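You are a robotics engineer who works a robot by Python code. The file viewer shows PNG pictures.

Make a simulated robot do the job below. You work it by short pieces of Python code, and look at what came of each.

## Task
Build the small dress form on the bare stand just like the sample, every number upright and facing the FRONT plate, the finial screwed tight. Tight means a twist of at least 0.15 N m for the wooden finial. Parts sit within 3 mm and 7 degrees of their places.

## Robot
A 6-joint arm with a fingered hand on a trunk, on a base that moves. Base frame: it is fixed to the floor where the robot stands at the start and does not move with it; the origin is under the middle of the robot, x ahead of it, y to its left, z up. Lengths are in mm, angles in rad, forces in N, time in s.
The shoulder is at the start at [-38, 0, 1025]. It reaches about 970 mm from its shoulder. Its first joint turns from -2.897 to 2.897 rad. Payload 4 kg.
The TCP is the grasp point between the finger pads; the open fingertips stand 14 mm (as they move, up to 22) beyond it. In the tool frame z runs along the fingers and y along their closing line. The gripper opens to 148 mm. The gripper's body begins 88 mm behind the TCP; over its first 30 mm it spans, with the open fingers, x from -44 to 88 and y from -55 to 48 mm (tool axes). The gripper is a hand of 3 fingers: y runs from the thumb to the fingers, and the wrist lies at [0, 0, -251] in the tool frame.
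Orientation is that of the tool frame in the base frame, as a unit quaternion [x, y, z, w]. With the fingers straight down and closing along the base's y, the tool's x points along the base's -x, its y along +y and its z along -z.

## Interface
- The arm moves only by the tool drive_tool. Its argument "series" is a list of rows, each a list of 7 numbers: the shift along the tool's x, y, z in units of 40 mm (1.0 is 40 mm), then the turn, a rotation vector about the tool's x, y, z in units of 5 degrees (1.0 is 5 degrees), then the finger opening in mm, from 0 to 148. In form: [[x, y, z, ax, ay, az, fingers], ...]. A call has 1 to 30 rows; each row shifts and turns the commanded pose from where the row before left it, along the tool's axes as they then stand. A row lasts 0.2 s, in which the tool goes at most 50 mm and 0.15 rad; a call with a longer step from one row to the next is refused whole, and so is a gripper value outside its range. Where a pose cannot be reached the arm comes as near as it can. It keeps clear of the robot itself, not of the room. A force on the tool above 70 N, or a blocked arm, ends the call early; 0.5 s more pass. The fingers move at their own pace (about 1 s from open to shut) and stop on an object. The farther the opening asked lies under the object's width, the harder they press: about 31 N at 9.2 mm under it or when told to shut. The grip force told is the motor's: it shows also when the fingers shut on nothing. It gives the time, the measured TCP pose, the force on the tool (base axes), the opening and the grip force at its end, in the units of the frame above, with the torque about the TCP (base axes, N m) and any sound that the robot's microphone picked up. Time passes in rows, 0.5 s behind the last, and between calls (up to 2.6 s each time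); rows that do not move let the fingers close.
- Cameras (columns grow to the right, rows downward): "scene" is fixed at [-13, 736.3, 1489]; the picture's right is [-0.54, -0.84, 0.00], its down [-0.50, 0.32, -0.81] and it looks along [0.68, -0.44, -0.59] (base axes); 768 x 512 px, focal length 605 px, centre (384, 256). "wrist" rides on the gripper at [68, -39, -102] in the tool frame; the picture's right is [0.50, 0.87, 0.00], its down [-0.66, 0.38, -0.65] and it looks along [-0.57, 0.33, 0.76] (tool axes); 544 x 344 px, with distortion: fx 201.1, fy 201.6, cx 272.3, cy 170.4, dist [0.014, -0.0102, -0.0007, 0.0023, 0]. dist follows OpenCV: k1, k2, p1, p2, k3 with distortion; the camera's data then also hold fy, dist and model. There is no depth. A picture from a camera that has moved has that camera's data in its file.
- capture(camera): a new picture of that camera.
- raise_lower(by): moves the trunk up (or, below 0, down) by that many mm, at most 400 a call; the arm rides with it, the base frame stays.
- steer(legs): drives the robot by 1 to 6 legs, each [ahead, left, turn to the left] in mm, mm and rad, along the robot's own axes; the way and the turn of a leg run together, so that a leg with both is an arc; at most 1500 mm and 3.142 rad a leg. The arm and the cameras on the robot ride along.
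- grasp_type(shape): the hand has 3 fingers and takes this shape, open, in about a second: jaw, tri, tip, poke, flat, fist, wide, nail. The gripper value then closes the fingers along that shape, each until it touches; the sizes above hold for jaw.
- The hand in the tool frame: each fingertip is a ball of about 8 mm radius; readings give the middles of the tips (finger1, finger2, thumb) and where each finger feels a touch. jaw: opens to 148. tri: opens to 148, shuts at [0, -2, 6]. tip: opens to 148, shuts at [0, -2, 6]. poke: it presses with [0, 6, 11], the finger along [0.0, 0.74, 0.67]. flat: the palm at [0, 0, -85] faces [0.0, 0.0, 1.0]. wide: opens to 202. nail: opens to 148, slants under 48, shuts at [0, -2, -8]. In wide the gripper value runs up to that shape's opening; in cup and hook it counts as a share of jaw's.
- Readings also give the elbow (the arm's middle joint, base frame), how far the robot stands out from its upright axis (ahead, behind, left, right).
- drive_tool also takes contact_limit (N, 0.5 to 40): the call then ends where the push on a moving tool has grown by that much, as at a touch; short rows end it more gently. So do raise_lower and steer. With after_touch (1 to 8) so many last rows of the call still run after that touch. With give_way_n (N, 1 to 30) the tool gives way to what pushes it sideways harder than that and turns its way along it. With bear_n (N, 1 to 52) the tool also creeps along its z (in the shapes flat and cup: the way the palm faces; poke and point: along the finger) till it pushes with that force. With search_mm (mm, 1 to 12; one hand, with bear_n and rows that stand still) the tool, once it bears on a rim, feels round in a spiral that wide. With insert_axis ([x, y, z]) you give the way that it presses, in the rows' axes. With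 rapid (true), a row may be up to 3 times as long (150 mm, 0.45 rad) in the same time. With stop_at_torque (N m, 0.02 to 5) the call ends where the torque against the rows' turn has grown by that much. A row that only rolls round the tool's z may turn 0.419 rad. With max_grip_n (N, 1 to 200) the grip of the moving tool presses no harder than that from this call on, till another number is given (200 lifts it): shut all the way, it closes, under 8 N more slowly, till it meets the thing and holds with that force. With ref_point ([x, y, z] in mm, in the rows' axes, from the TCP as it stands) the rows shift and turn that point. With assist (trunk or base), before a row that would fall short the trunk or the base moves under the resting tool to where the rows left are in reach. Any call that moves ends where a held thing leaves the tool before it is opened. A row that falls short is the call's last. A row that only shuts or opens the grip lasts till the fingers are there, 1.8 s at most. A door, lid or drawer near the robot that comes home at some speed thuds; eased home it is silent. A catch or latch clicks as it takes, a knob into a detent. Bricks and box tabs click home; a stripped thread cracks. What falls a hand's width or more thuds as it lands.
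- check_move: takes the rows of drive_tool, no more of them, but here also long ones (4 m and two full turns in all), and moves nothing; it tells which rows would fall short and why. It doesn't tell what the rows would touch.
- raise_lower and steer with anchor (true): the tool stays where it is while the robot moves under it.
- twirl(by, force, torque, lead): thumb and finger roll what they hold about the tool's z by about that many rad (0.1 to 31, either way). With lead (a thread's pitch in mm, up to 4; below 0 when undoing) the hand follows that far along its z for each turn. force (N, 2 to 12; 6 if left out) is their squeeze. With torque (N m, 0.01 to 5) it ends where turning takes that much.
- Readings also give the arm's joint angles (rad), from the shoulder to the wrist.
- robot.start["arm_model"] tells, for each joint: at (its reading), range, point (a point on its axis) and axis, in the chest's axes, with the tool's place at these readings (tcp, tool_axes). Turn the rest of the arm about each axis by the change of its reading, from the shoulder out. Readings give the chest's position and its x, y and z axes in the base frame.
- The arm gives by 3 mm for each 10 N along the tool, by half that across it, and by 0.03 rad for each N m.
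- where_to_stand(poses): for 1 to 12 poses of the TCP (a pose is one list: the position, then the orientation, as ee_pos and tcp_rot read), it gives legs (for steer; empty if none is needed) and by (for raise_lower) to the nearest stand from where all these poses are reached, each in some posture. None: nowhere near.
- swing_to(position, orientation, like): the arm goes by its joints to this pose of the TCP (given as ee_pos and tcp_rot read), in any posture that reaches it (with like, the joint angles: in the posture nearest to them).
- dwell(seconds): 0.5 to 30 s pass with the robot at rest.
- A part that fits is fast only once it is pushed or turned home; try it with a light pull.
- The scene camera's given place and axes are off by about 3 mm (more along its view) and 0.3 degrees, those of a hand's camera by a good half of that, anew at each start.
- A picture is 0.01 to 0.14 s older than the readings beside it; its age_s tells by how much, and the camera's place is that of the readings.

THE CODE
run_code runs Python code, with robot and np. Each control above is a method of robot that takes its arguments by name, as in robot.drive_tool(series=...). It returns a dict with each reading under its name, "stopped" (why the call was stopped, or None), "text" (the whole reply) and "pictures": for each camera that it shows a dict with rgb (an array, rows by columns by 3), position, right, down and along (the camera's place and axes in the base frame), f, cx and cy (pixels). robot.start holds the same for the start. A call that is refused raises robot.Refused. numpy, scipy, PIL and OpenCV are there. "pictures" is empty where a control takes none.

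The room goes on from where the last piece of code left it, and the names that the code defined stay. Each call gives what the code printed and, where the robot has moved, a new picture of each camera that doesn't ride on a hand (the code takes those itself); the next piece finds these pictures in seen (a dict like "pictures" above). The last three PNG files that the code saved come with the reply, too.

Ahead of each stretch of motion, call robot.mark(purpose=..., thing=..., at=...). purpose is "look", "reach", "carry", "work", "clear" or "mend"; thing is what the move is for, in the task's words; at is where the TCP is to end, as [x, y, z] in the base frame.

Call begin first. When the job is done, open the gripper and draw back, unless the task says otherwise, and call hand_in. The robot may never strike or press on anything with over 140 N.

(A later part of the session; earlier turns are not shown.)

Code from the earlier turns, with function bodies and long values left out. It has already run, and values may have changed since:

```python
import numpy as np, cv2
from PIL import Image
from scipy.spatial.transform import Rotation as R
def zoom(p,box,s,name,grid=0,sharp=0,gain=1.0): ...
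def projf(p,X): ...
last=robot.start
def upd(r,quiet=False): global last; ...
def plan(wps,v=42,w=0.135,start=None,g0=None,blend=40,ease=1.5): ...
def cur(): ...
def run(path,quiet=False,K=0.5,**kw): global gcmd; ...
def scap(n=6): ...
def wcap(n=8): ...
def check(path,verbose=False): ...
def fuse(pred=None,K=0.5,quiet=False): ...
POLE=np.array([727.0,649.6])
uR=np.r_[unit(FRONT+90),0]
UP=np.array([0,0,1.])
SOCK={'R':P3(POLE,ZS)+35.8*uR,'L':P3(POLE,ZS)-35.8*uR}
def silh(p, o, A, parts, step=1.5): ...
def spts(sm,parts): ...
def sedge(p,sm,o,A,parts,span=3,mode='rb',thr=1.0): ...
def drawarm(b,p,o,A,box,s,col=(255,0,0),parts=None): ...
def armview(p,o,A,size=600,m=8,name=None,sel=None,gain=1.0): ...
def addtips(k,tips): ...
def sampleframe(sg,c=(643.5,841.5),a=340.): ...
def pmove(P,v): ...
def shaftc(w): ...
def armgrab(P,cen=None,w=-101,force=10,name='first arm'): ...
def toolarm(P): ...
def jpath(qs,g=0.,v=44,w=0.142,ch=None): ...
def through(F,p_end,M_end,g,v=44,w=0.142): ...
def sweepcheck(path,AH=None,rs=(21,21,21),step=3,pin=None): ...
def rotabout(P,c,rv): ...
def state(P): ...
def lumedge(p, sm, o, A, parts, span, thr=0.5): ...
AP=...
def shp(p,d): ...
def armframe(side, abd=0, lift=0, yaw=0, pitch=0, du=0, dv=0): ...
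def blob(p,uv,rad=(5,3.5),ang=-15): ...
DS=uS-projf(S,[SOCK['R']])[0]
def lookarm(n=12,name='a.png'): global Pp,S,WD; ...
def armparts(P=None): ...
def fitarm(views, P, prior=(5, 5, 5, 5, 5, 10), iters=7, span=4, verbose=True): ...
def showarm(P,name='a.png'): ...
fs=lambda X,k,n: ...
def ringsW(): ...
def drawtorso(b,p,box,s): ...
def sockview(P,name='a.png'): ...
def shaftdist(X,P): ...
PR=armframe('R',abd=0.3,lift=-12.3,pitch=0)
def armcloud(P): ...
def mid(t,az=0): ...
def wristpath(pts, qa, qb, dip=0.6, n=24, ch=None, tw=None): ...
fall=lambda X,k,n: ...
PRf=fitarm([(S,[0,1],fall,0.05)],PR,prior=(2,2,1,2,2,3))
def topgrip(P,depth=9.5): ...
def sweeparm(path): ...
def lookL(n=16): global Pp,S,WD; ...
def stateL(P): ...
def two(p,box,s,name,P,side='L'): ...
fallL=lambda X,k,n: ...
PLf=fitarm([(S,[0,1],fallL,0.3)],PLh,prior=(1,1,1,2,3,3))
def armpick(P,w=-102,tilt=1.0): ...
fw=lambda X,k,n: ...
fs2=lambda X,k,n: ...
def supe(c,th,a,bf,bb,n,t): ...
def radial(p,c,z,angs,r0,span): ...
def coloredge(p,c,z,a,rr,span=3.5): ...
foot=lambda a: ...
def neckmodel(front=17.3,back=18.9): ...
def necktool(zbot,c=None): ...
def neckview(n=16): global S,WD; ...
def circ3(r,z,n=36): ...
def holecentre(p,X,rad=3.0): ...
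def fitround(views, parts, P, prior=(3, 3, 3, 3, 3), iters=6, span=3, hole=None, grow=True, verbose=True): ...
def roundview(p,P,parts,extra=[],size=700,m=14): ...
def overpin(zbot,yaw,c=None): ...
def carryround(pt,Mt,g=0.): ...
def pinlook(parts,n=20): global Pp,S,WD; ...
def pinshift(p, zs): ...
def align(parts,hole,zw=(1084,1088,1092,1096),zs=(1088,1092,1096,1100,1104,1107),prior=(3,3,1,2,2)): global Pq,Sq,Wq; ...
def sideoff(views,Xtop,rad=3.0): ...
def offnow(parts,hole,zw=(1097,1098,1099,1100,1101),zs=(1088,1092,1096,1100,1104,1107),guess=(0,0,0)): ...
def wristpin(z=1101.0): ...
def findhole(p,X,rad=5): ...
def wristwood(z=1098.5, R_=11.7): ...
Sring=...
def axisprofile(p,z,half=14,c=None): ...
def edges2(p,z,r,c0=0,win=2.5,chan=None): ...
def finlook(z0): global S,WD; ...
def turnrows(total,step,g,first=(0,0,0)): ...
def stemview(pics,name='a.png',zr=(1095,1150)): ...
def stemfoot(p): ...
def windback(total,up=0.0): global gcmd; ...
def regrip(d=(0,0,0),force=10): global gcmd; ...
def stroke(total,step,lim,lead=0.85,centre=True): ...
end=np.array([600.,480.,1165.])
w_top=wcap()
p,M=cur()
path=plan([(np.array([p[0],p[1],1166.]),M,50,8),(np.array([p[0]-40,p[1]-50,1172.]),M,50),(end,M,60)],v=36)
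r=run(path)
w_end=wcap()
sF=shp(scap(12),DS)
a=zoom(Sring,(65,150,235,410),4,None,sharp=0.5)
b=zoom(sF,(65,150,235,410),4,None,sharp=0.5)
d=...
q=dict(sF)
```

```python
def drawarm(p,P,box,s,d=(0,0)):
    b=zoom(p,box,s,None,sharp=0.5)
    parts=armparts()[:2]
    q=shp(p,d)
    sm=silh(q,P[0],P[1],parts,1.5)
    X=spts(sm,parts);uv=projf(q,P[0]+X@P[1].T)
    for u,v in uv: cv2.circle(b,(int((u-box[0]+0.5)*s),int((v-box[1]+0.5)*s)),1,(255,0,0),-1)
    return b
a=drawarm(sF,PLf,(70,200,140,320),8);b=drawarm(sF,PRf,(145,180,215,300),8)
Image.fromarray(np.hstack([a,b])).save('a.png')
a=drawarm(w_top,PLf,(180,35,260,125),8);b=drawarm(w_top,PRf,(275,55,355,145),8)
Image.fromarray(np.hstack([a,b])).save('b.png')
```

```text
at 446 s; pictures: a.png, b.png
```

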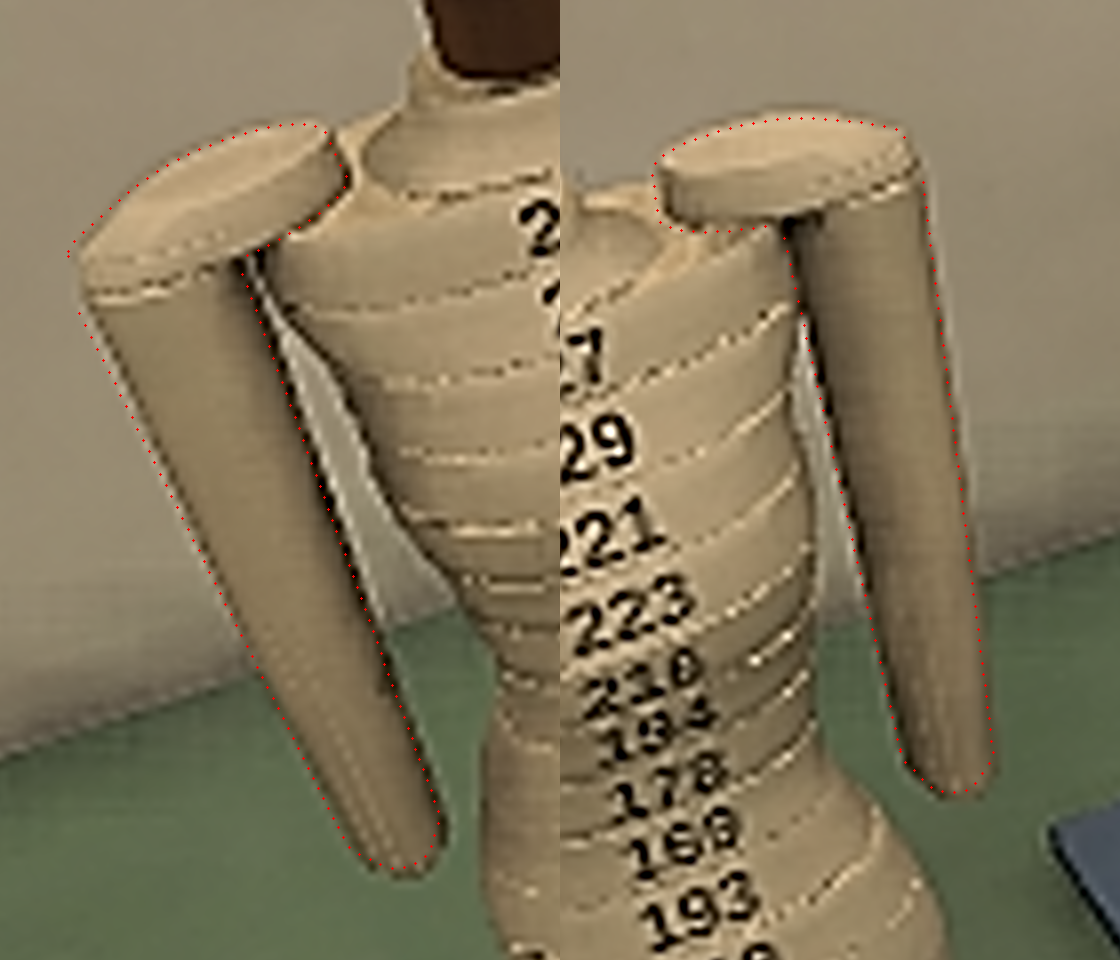

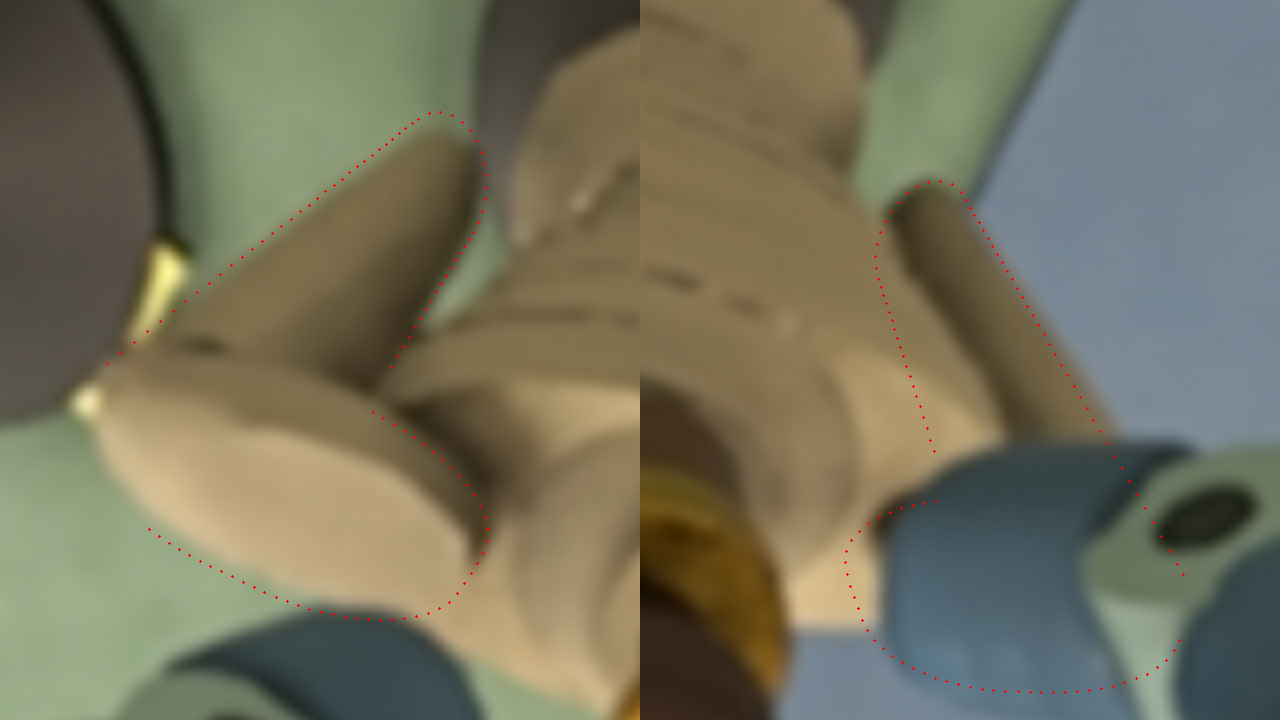

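```python
p,M=cur()
f2=np.array([-0.866,0.5,0]);az=np.degrees(np.arctan2(*(M@f2)[1::-1]));azo=np.degrees(np.arctan2(uR[1],uR[0]));print(az,azo)
Xd=R.from_euler('z',azo+30+180,degrees=True).apply([1,0,0])
for cand in (azo+30+180,azo-30+180):
    Xd=R.from_euler('z',cand,degrees=True).apply([1,0,0]);Zd=np.array([0,0,-1.]);Mc=np.array([Xd,np.cross(Zd,Xd),Zd]).T
    a2=np.degrees(np.arctan2(*(Mc@f2)[1::-1]));print(cand,a2)
    if abs(a2-azo)<1: Mp=Mc
print(np.degrees(R.from_matrix(Mp@M.T).as_rotvec()))
CR=SOCK['R']+4*uR+np.array([0,-0.7,0]);zt=SOCK['R'][2]+AP['h']+1+14
print(CR,zt)
pathP=plan([(np.array([CR[0]-12,CR[1]-22,zt+30]),Mp,0,25),(np.array([CR[0],CR[1],zt+9]),Mp,0)],v=36)
print(len(pathP),check(pathP))
for q in pathP: print(q[0].round(1),round(q[2]),round(float(np.linalg.norm(q[0][:2]-POLE)),1))
```

```text
-158.23269485096978 -86.0
124.0 -25.999272219172646
64.0 -85.99927221917264
[-0.39  0.15 72.23]
[ 729.78  609.2  1064.3 ] 1087.8999999999999
rows 12 ik err 0.0 q end [-0.66  0.43  0.    1.   -0.11  1.56  1.1 ] max dq 0.13
12 True
[ 604.5  484.2 1162.7] 57 205.9
[ 615.8  494.4 1158.3] 52 190.9
[ 628.3  505.8 1153.3] 45 174.4
[ 640.8  517.2 1148.3] 39 157.9
[ 653.4  528.6 1143.4] 33 141.6
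[ 665.9  540.  1138.4] 26 125.4
[ 678.5  551.4 1133.4] 20 109.5
[ 691.   562.9 1128.5] 14 93.9
[ 703.4  574.2 1123.5] 7 79.0
[ 713.7  584.6 1117.9] 1 66.3
[ 725.9  602.  1103.8] 0 47.6
[ 729.8  609.2 1096.9] 0 40.5
at 446 s; pictures: none, as the robot has not moved
```

```python
robot.mark(purpose='reach',thing='arm',at=[float(CR[0]),float(CR[1]),float(zt+9)])
r=run(pathP)
wp=wcap(); sp0=shp(scap(8),DS)
print(last['fingertips'],last['ft_force'])
a=drawarm(wp,PRf,(200,70,350,220),6)
p,M=cur()
T=p+np.array(last['fingertips'])@M.T
for t in T:
    u,v=projf(wp,np.array([[t[0],t[1],zt-14]]))[0];cv2.circle(a,(int((u-200+0.5)*6),int((v-70+0.5)*6)),4,(0,255,0),-1)
    print('tip vs socket (out, back)',round(float((t-SOCK['R'])@uR),1),round(float((t-SOCK['R'])@np.cross(UP,uR)),1),round(t[2],1))
Image.fromarray(a).save('a.png')
b=drawarm(sp0,PRf,(105,110,235,300),5);Image.fromarray(b).save('b.png')
```

```text
time_s=448.6; stopped=None; ee_pos=[730.4, 609.1, 1096.4]; ft_force=[0.4, 0.0, 0.2]; wrist_torque=[0.0, -0.03, -0.02]; gripper_width=0.0; grasp_force=21.8; fingertips=[[5.6, 3.9, 6.1], [-6.2, 3.6, 5.2], [0.1, -6.7, 6.5]]; joint angles=[-0.658, 0.44, 0.0, 0.991, -0.112, 1.566, 1.094]
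    {"joints allow a turn about the tool's z of": [1.92, -4.014]}
   off plan [ 0.48  0.05 -0.75] [-0.    0.25  0.2 ]
[[5.6, 3.9, 6.1], [-6.2, 3.6, 5.2], [0.1, -6.7, 6.5]] [0.4, 0.0, 0.2]
tip vs socket (out, back) 1.8 6.4 1090.4
tip vs socket (out, back) 11.9 0.2 1091.3
tip vs socket (out, back) 1.3 -5.6 1090.0
at 449 s; pictures: scene, a.png, b.png
```

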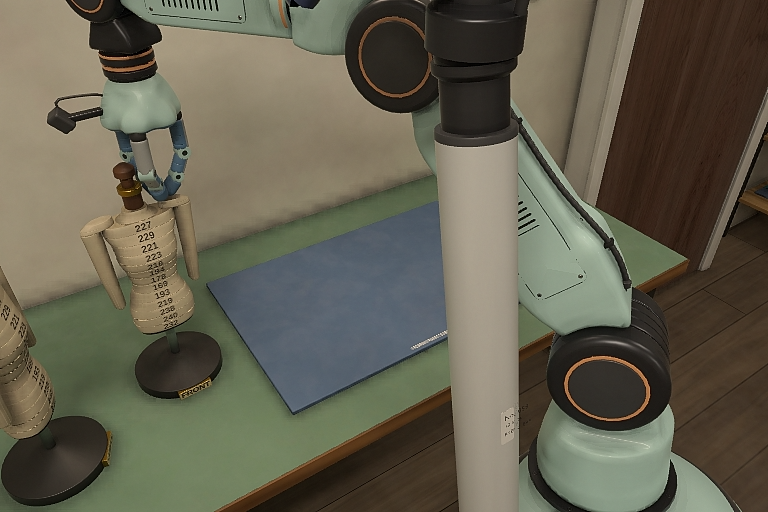

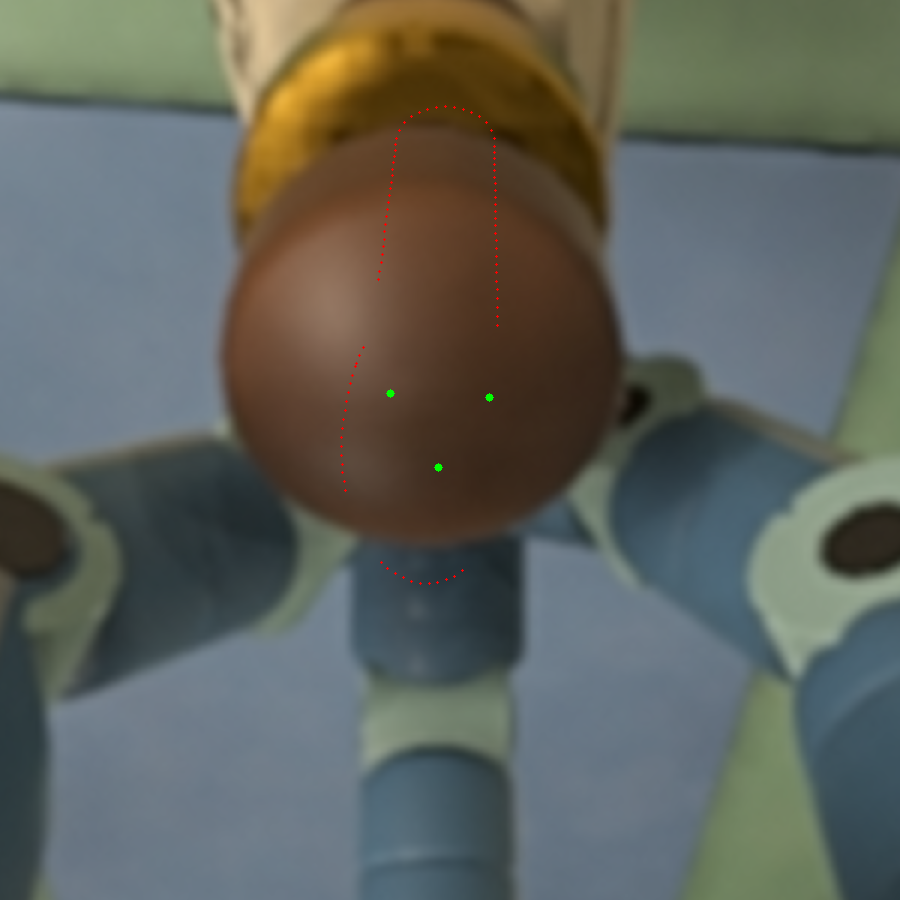

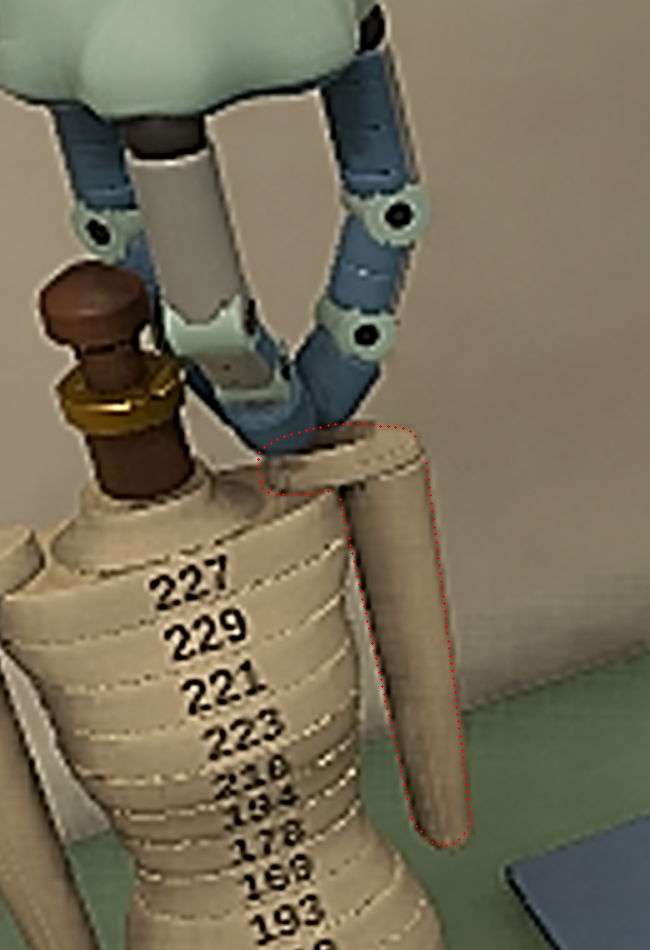

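```python
robot.mark(purpose='work',thing='arm',at=[float(CR[0]),float(CR[1]),float(zt-4)])
p,M=cur()
d0=M.T@np.array([-0.4,0.15,-3.0])/40
dn=M.T@np.array([0,0,-1.3])/40
rows=[list(d0)+[0,0,0,0]]*2+[list(dn)+[0,0,0,0]]*11
r=robot.drive_tool(series=rows,contact_limit=14);upd(r,True);print(r['text']);fuse(None,0.5,True)
sp1=shp(scap(8),DS)
b=np.hstack([drawarm(sp0,PRf,(105,150,235,400),4),drawarm(sp1,PRf,(105,150,235,400),4)]);Image.fromarray(b).save('b.png')
```

```text
time_s: 451.1
ee_pos: [730.1, 609.0, 1089.0]
tcp_rot: [0.848, 0.53, 0.001, -0.001]
ft_force: [-1.3, -0.6, 3.6]
wrist_torque: [0.02, -0.02, -0.03]
gripper_width: 0.0
grasp_force: 22.0
shape: tip
fingertips: [[5.3, 2.4, 5.9], [-4.6, 3.1, 5.2], [0.1, -6.3, 4.9]]
joint angles: [-0.658, 0.433, 0.0, 1.025, -0.113, 1.536, 1.1]
elbow: [449.5, 402.1, 1316.2]
joints allow a turn about the tool's z of: [1.92, -4.014]
trunk travel left (down, up): [-175.0, 142.0]
robot x, y, heading: [280.8, 288.2, -0.011]
stands out: [503.0, 313.0, 433.0, 260.0]
chest position: [210.2, 290.2, 1029.6]
chest axes: [[0.9823, -0.0079, -0.1873], [0.0081, 1.0, 0.0002], [0.1873, -0.0017, 0.9823]]
stopped in row 10: the force on the tool changed by as much as was asked; the commanded pose now lies on the row's line, as far along as the tool got
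at 451 s; pictures: scene, b.png
```

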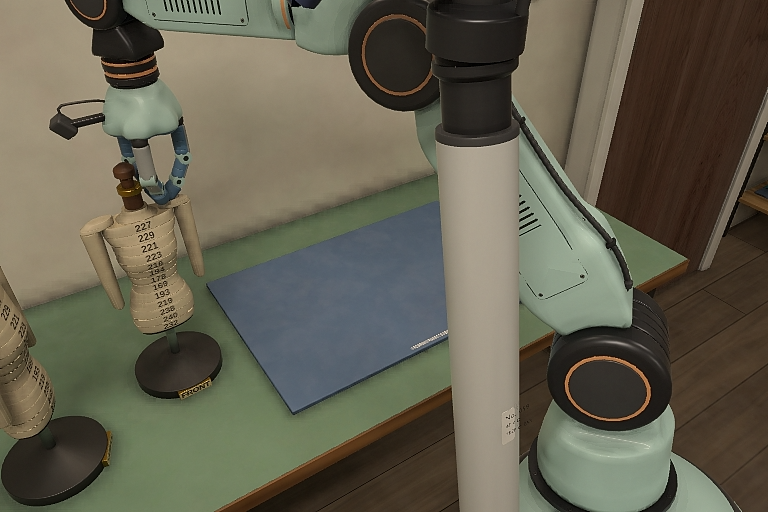

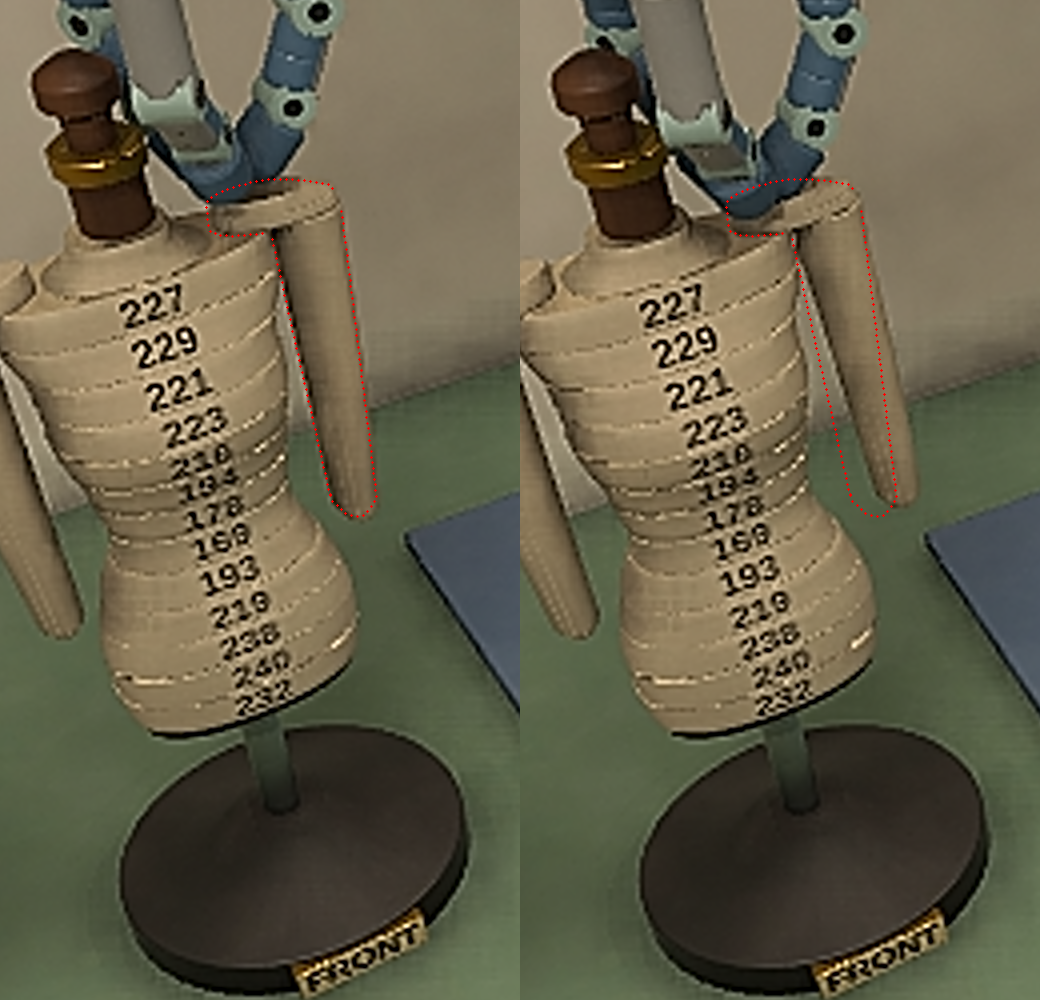

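```python
flt=lambda X,k,n:(X[:,2]<-3)|(X[:,0]>24)
Qp=fitarm([(sp1,[0,1],flt,0.15)],PR,prior=(1.5,1.5,1.5,2,3,2),span=2);print('pressed',state(Qp))
Q0=fitarm([(sp0,[0,1],flt,0.15)],PRf,prior=(1.5,1.5,1.5,2,3,2),span=2);print('before',state(Q0))
robot.mark(purpose='clear',thing='arm',at=[float(CR[0]),float(CR[1]),1102.])
p,M=cur()
rows=[list(M.T@np.array([0,0,dz])/40)+[0,0,0,0] for dz in (1.5,2,4,6)]
r=robot.drive_tool(series=rows);upd(r,True);print(r['ee_pos'],r['ft_force'],r['stopped'],[l for l in r['text'].split('\n') if 'sound' in l or 'heard' in l]);fuse(None,0.5,True)
sp2=shp(scap(8),DS)
b=np.hstack([drawarm(sp1,PRf,(105,150,235,400),4),drawarm(sp2,PRf,(105,150,235,400),4)]);Image.fromarray(b).save('b.png')
```

```text
fit [ 0.03  0.18  0.41  1.37  0.79 -0.09 -0.   -0.01] [165]
pressed peg tip vs R socket (out,back,up) [  0.69  -0.93 -11.56]  yaw -0.1 abd -0.5 pitch 1.4
 fit [ 0.07 -0.55 -0.63 -0.39  0.39 -0.48  0.01  0.01] [168]
before peg tip vs R socket (out,back,up) [ -0.07  -1.52 -11.29]  yaw 0.3 abd -4.9 pitch 0.8
[729.0, 610.5, 1103.1] [-0.5, -0.6, -0.2] None []
at 452 s; pictures: scene, b.png
```

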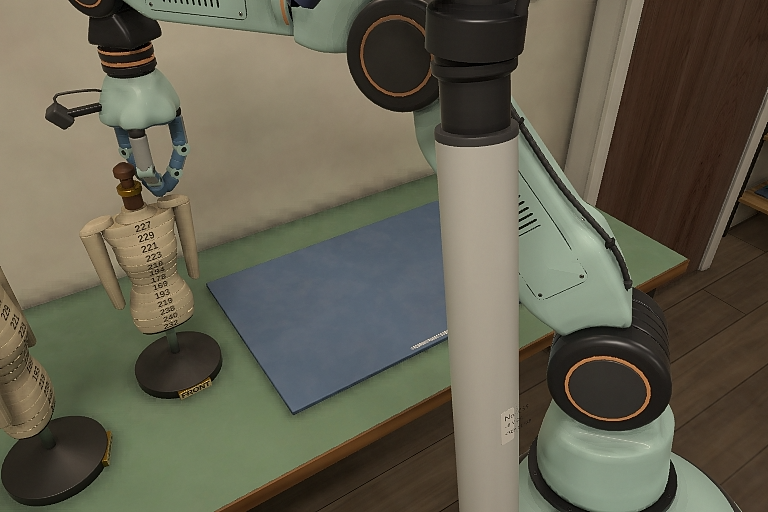

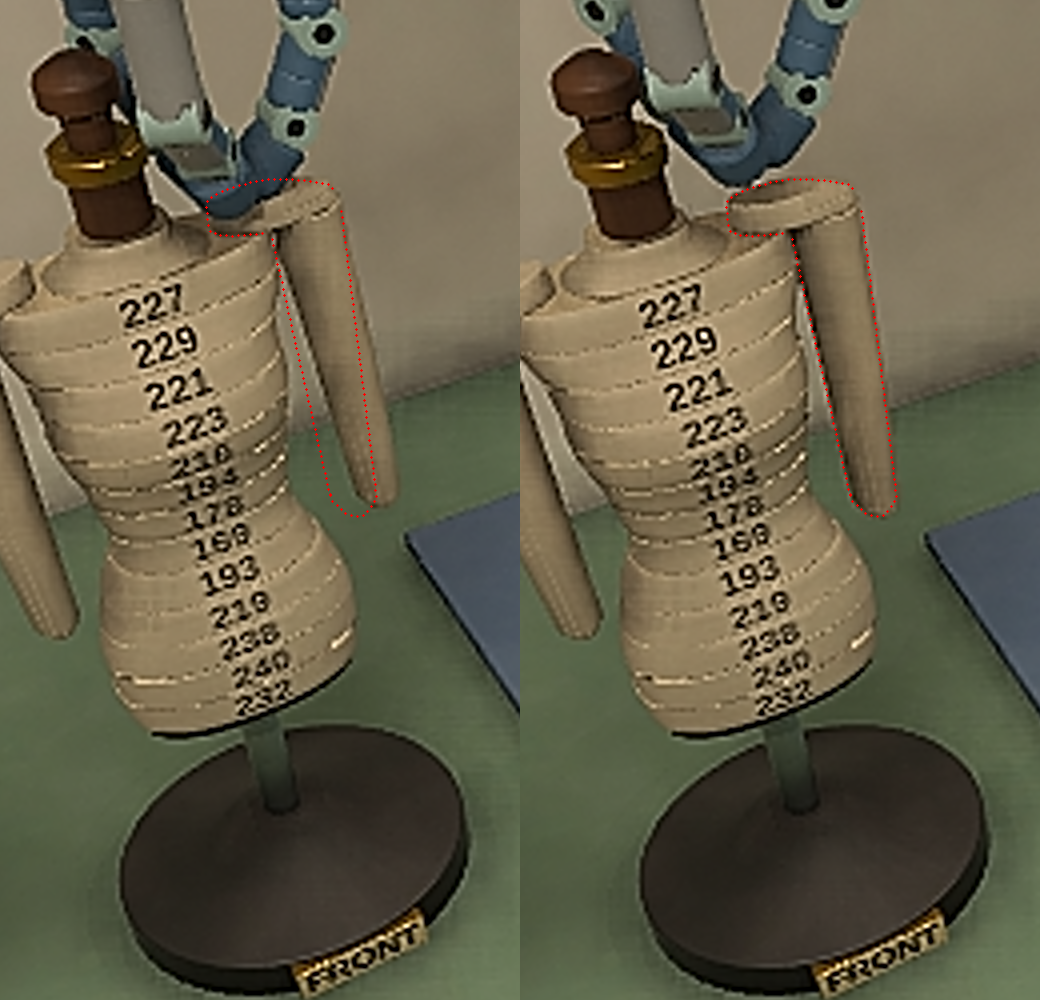

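```python
p,M=cur()
endp=np.array([630.,490.,1160.])
path=plan([(np.array([p[0]-12,p[1]-30,1125.]),M,0,25),(endp,M,60)],v=40)
print(check(path))
robot.mark(purpose='clear',thing='arm',at=endp.tolist())
r=run(path)
sG=shp(scap(12),DS)
Q1=fitarm([(sG,[0,1],flt,0.15)],PRf,prior=(1.5,1.5,1.5,2,3,2),span=2);print('R',state(Q1))
Q2=fitarm([(sG,[0,1],flt,0.15)],PLf,prior=(1.5,1.5,1.5,2,3,2),span=2);print('L',stateL(Q2))
a=zoom(sF,(65,150,235,410),4,None,sharp=0.5);b=zoom(sG,(65,150,235,410),4,None,sharp=0.5)
Image.fromarray(np.hstack([a,b])).save('cmp.png')
```

```text
rows 6 ik err 0.0 q end [-0.58 -0.02  0.    1.47 -0.1   1.53  1.02] max dq 0.14
True
time_s=454.1; stopped=None; ee_pos=[629.3, 488.3, 1159.2]; ft_force=[-0.7, 0.0, -0.6]; wrist_torque=[0.0, -0.01, -0.03]; gripper_width=59.2; grasp_force=0.1; fingertips=[[32.7, 18.7, 5.0], [-32.9, 19.1, 6.0], [-0.3, -37.6, 7.1]]; joint angles=[-0.579, -0.021, 0.0, 1.484, -0.099, 1.522, 1.021]
    {"joints allow a turn about the tool's z of": [1.92, -4.014]}
   off plan [-0.86 -1.57 -0.79] [ 0.08 -0.05  0.02]
 fit [ 0.06  0.07  0.21  0.18 -0.24 -0.46  0.   -0.  ] [167]
R peg tip vs R socket (out,back,up) [ -0.57  -1.4  -10.69]  yaw 0.3 abd -4.3 pitch 1.4
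 fit [-0.42  1.22 -1.1   1.01 -0.46  0.44  0.02  0.02] [176]
L peg tip vs L socket (out,front,up) [ -1.98   0.79 -12.47]  yaw 2.9 abd -5.0 pitch -0.5
at 454 s; pictures: scene, cmp.png
```

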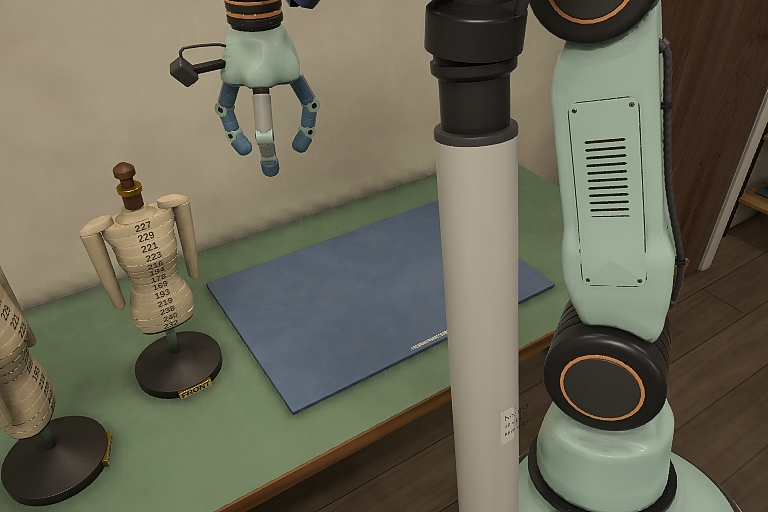

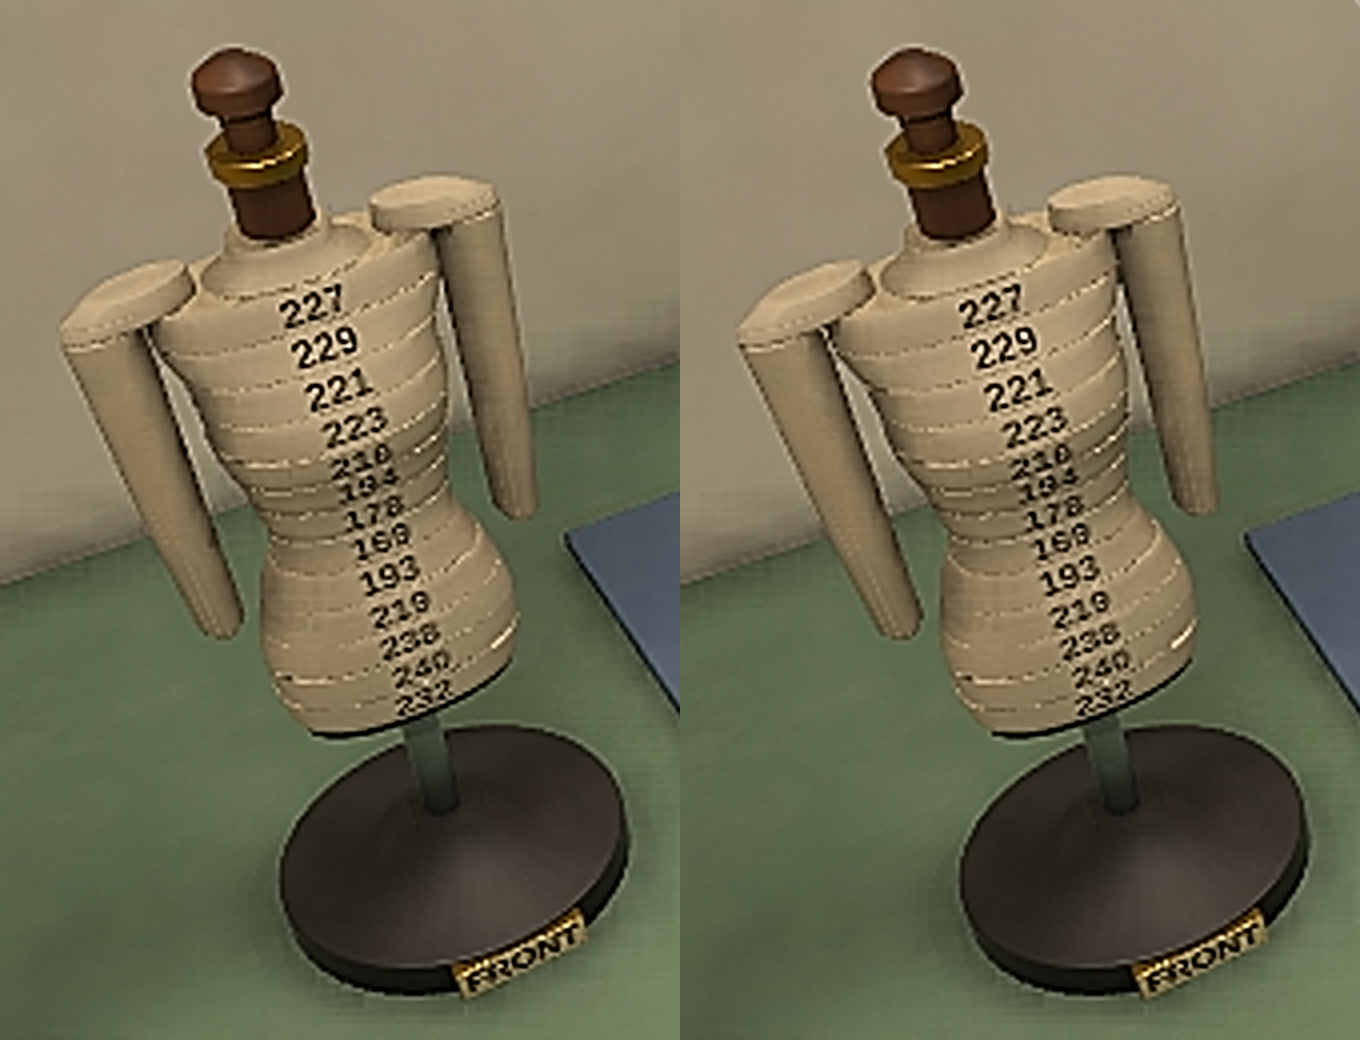

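Request:
hand_in()

```text
Handed in.
```

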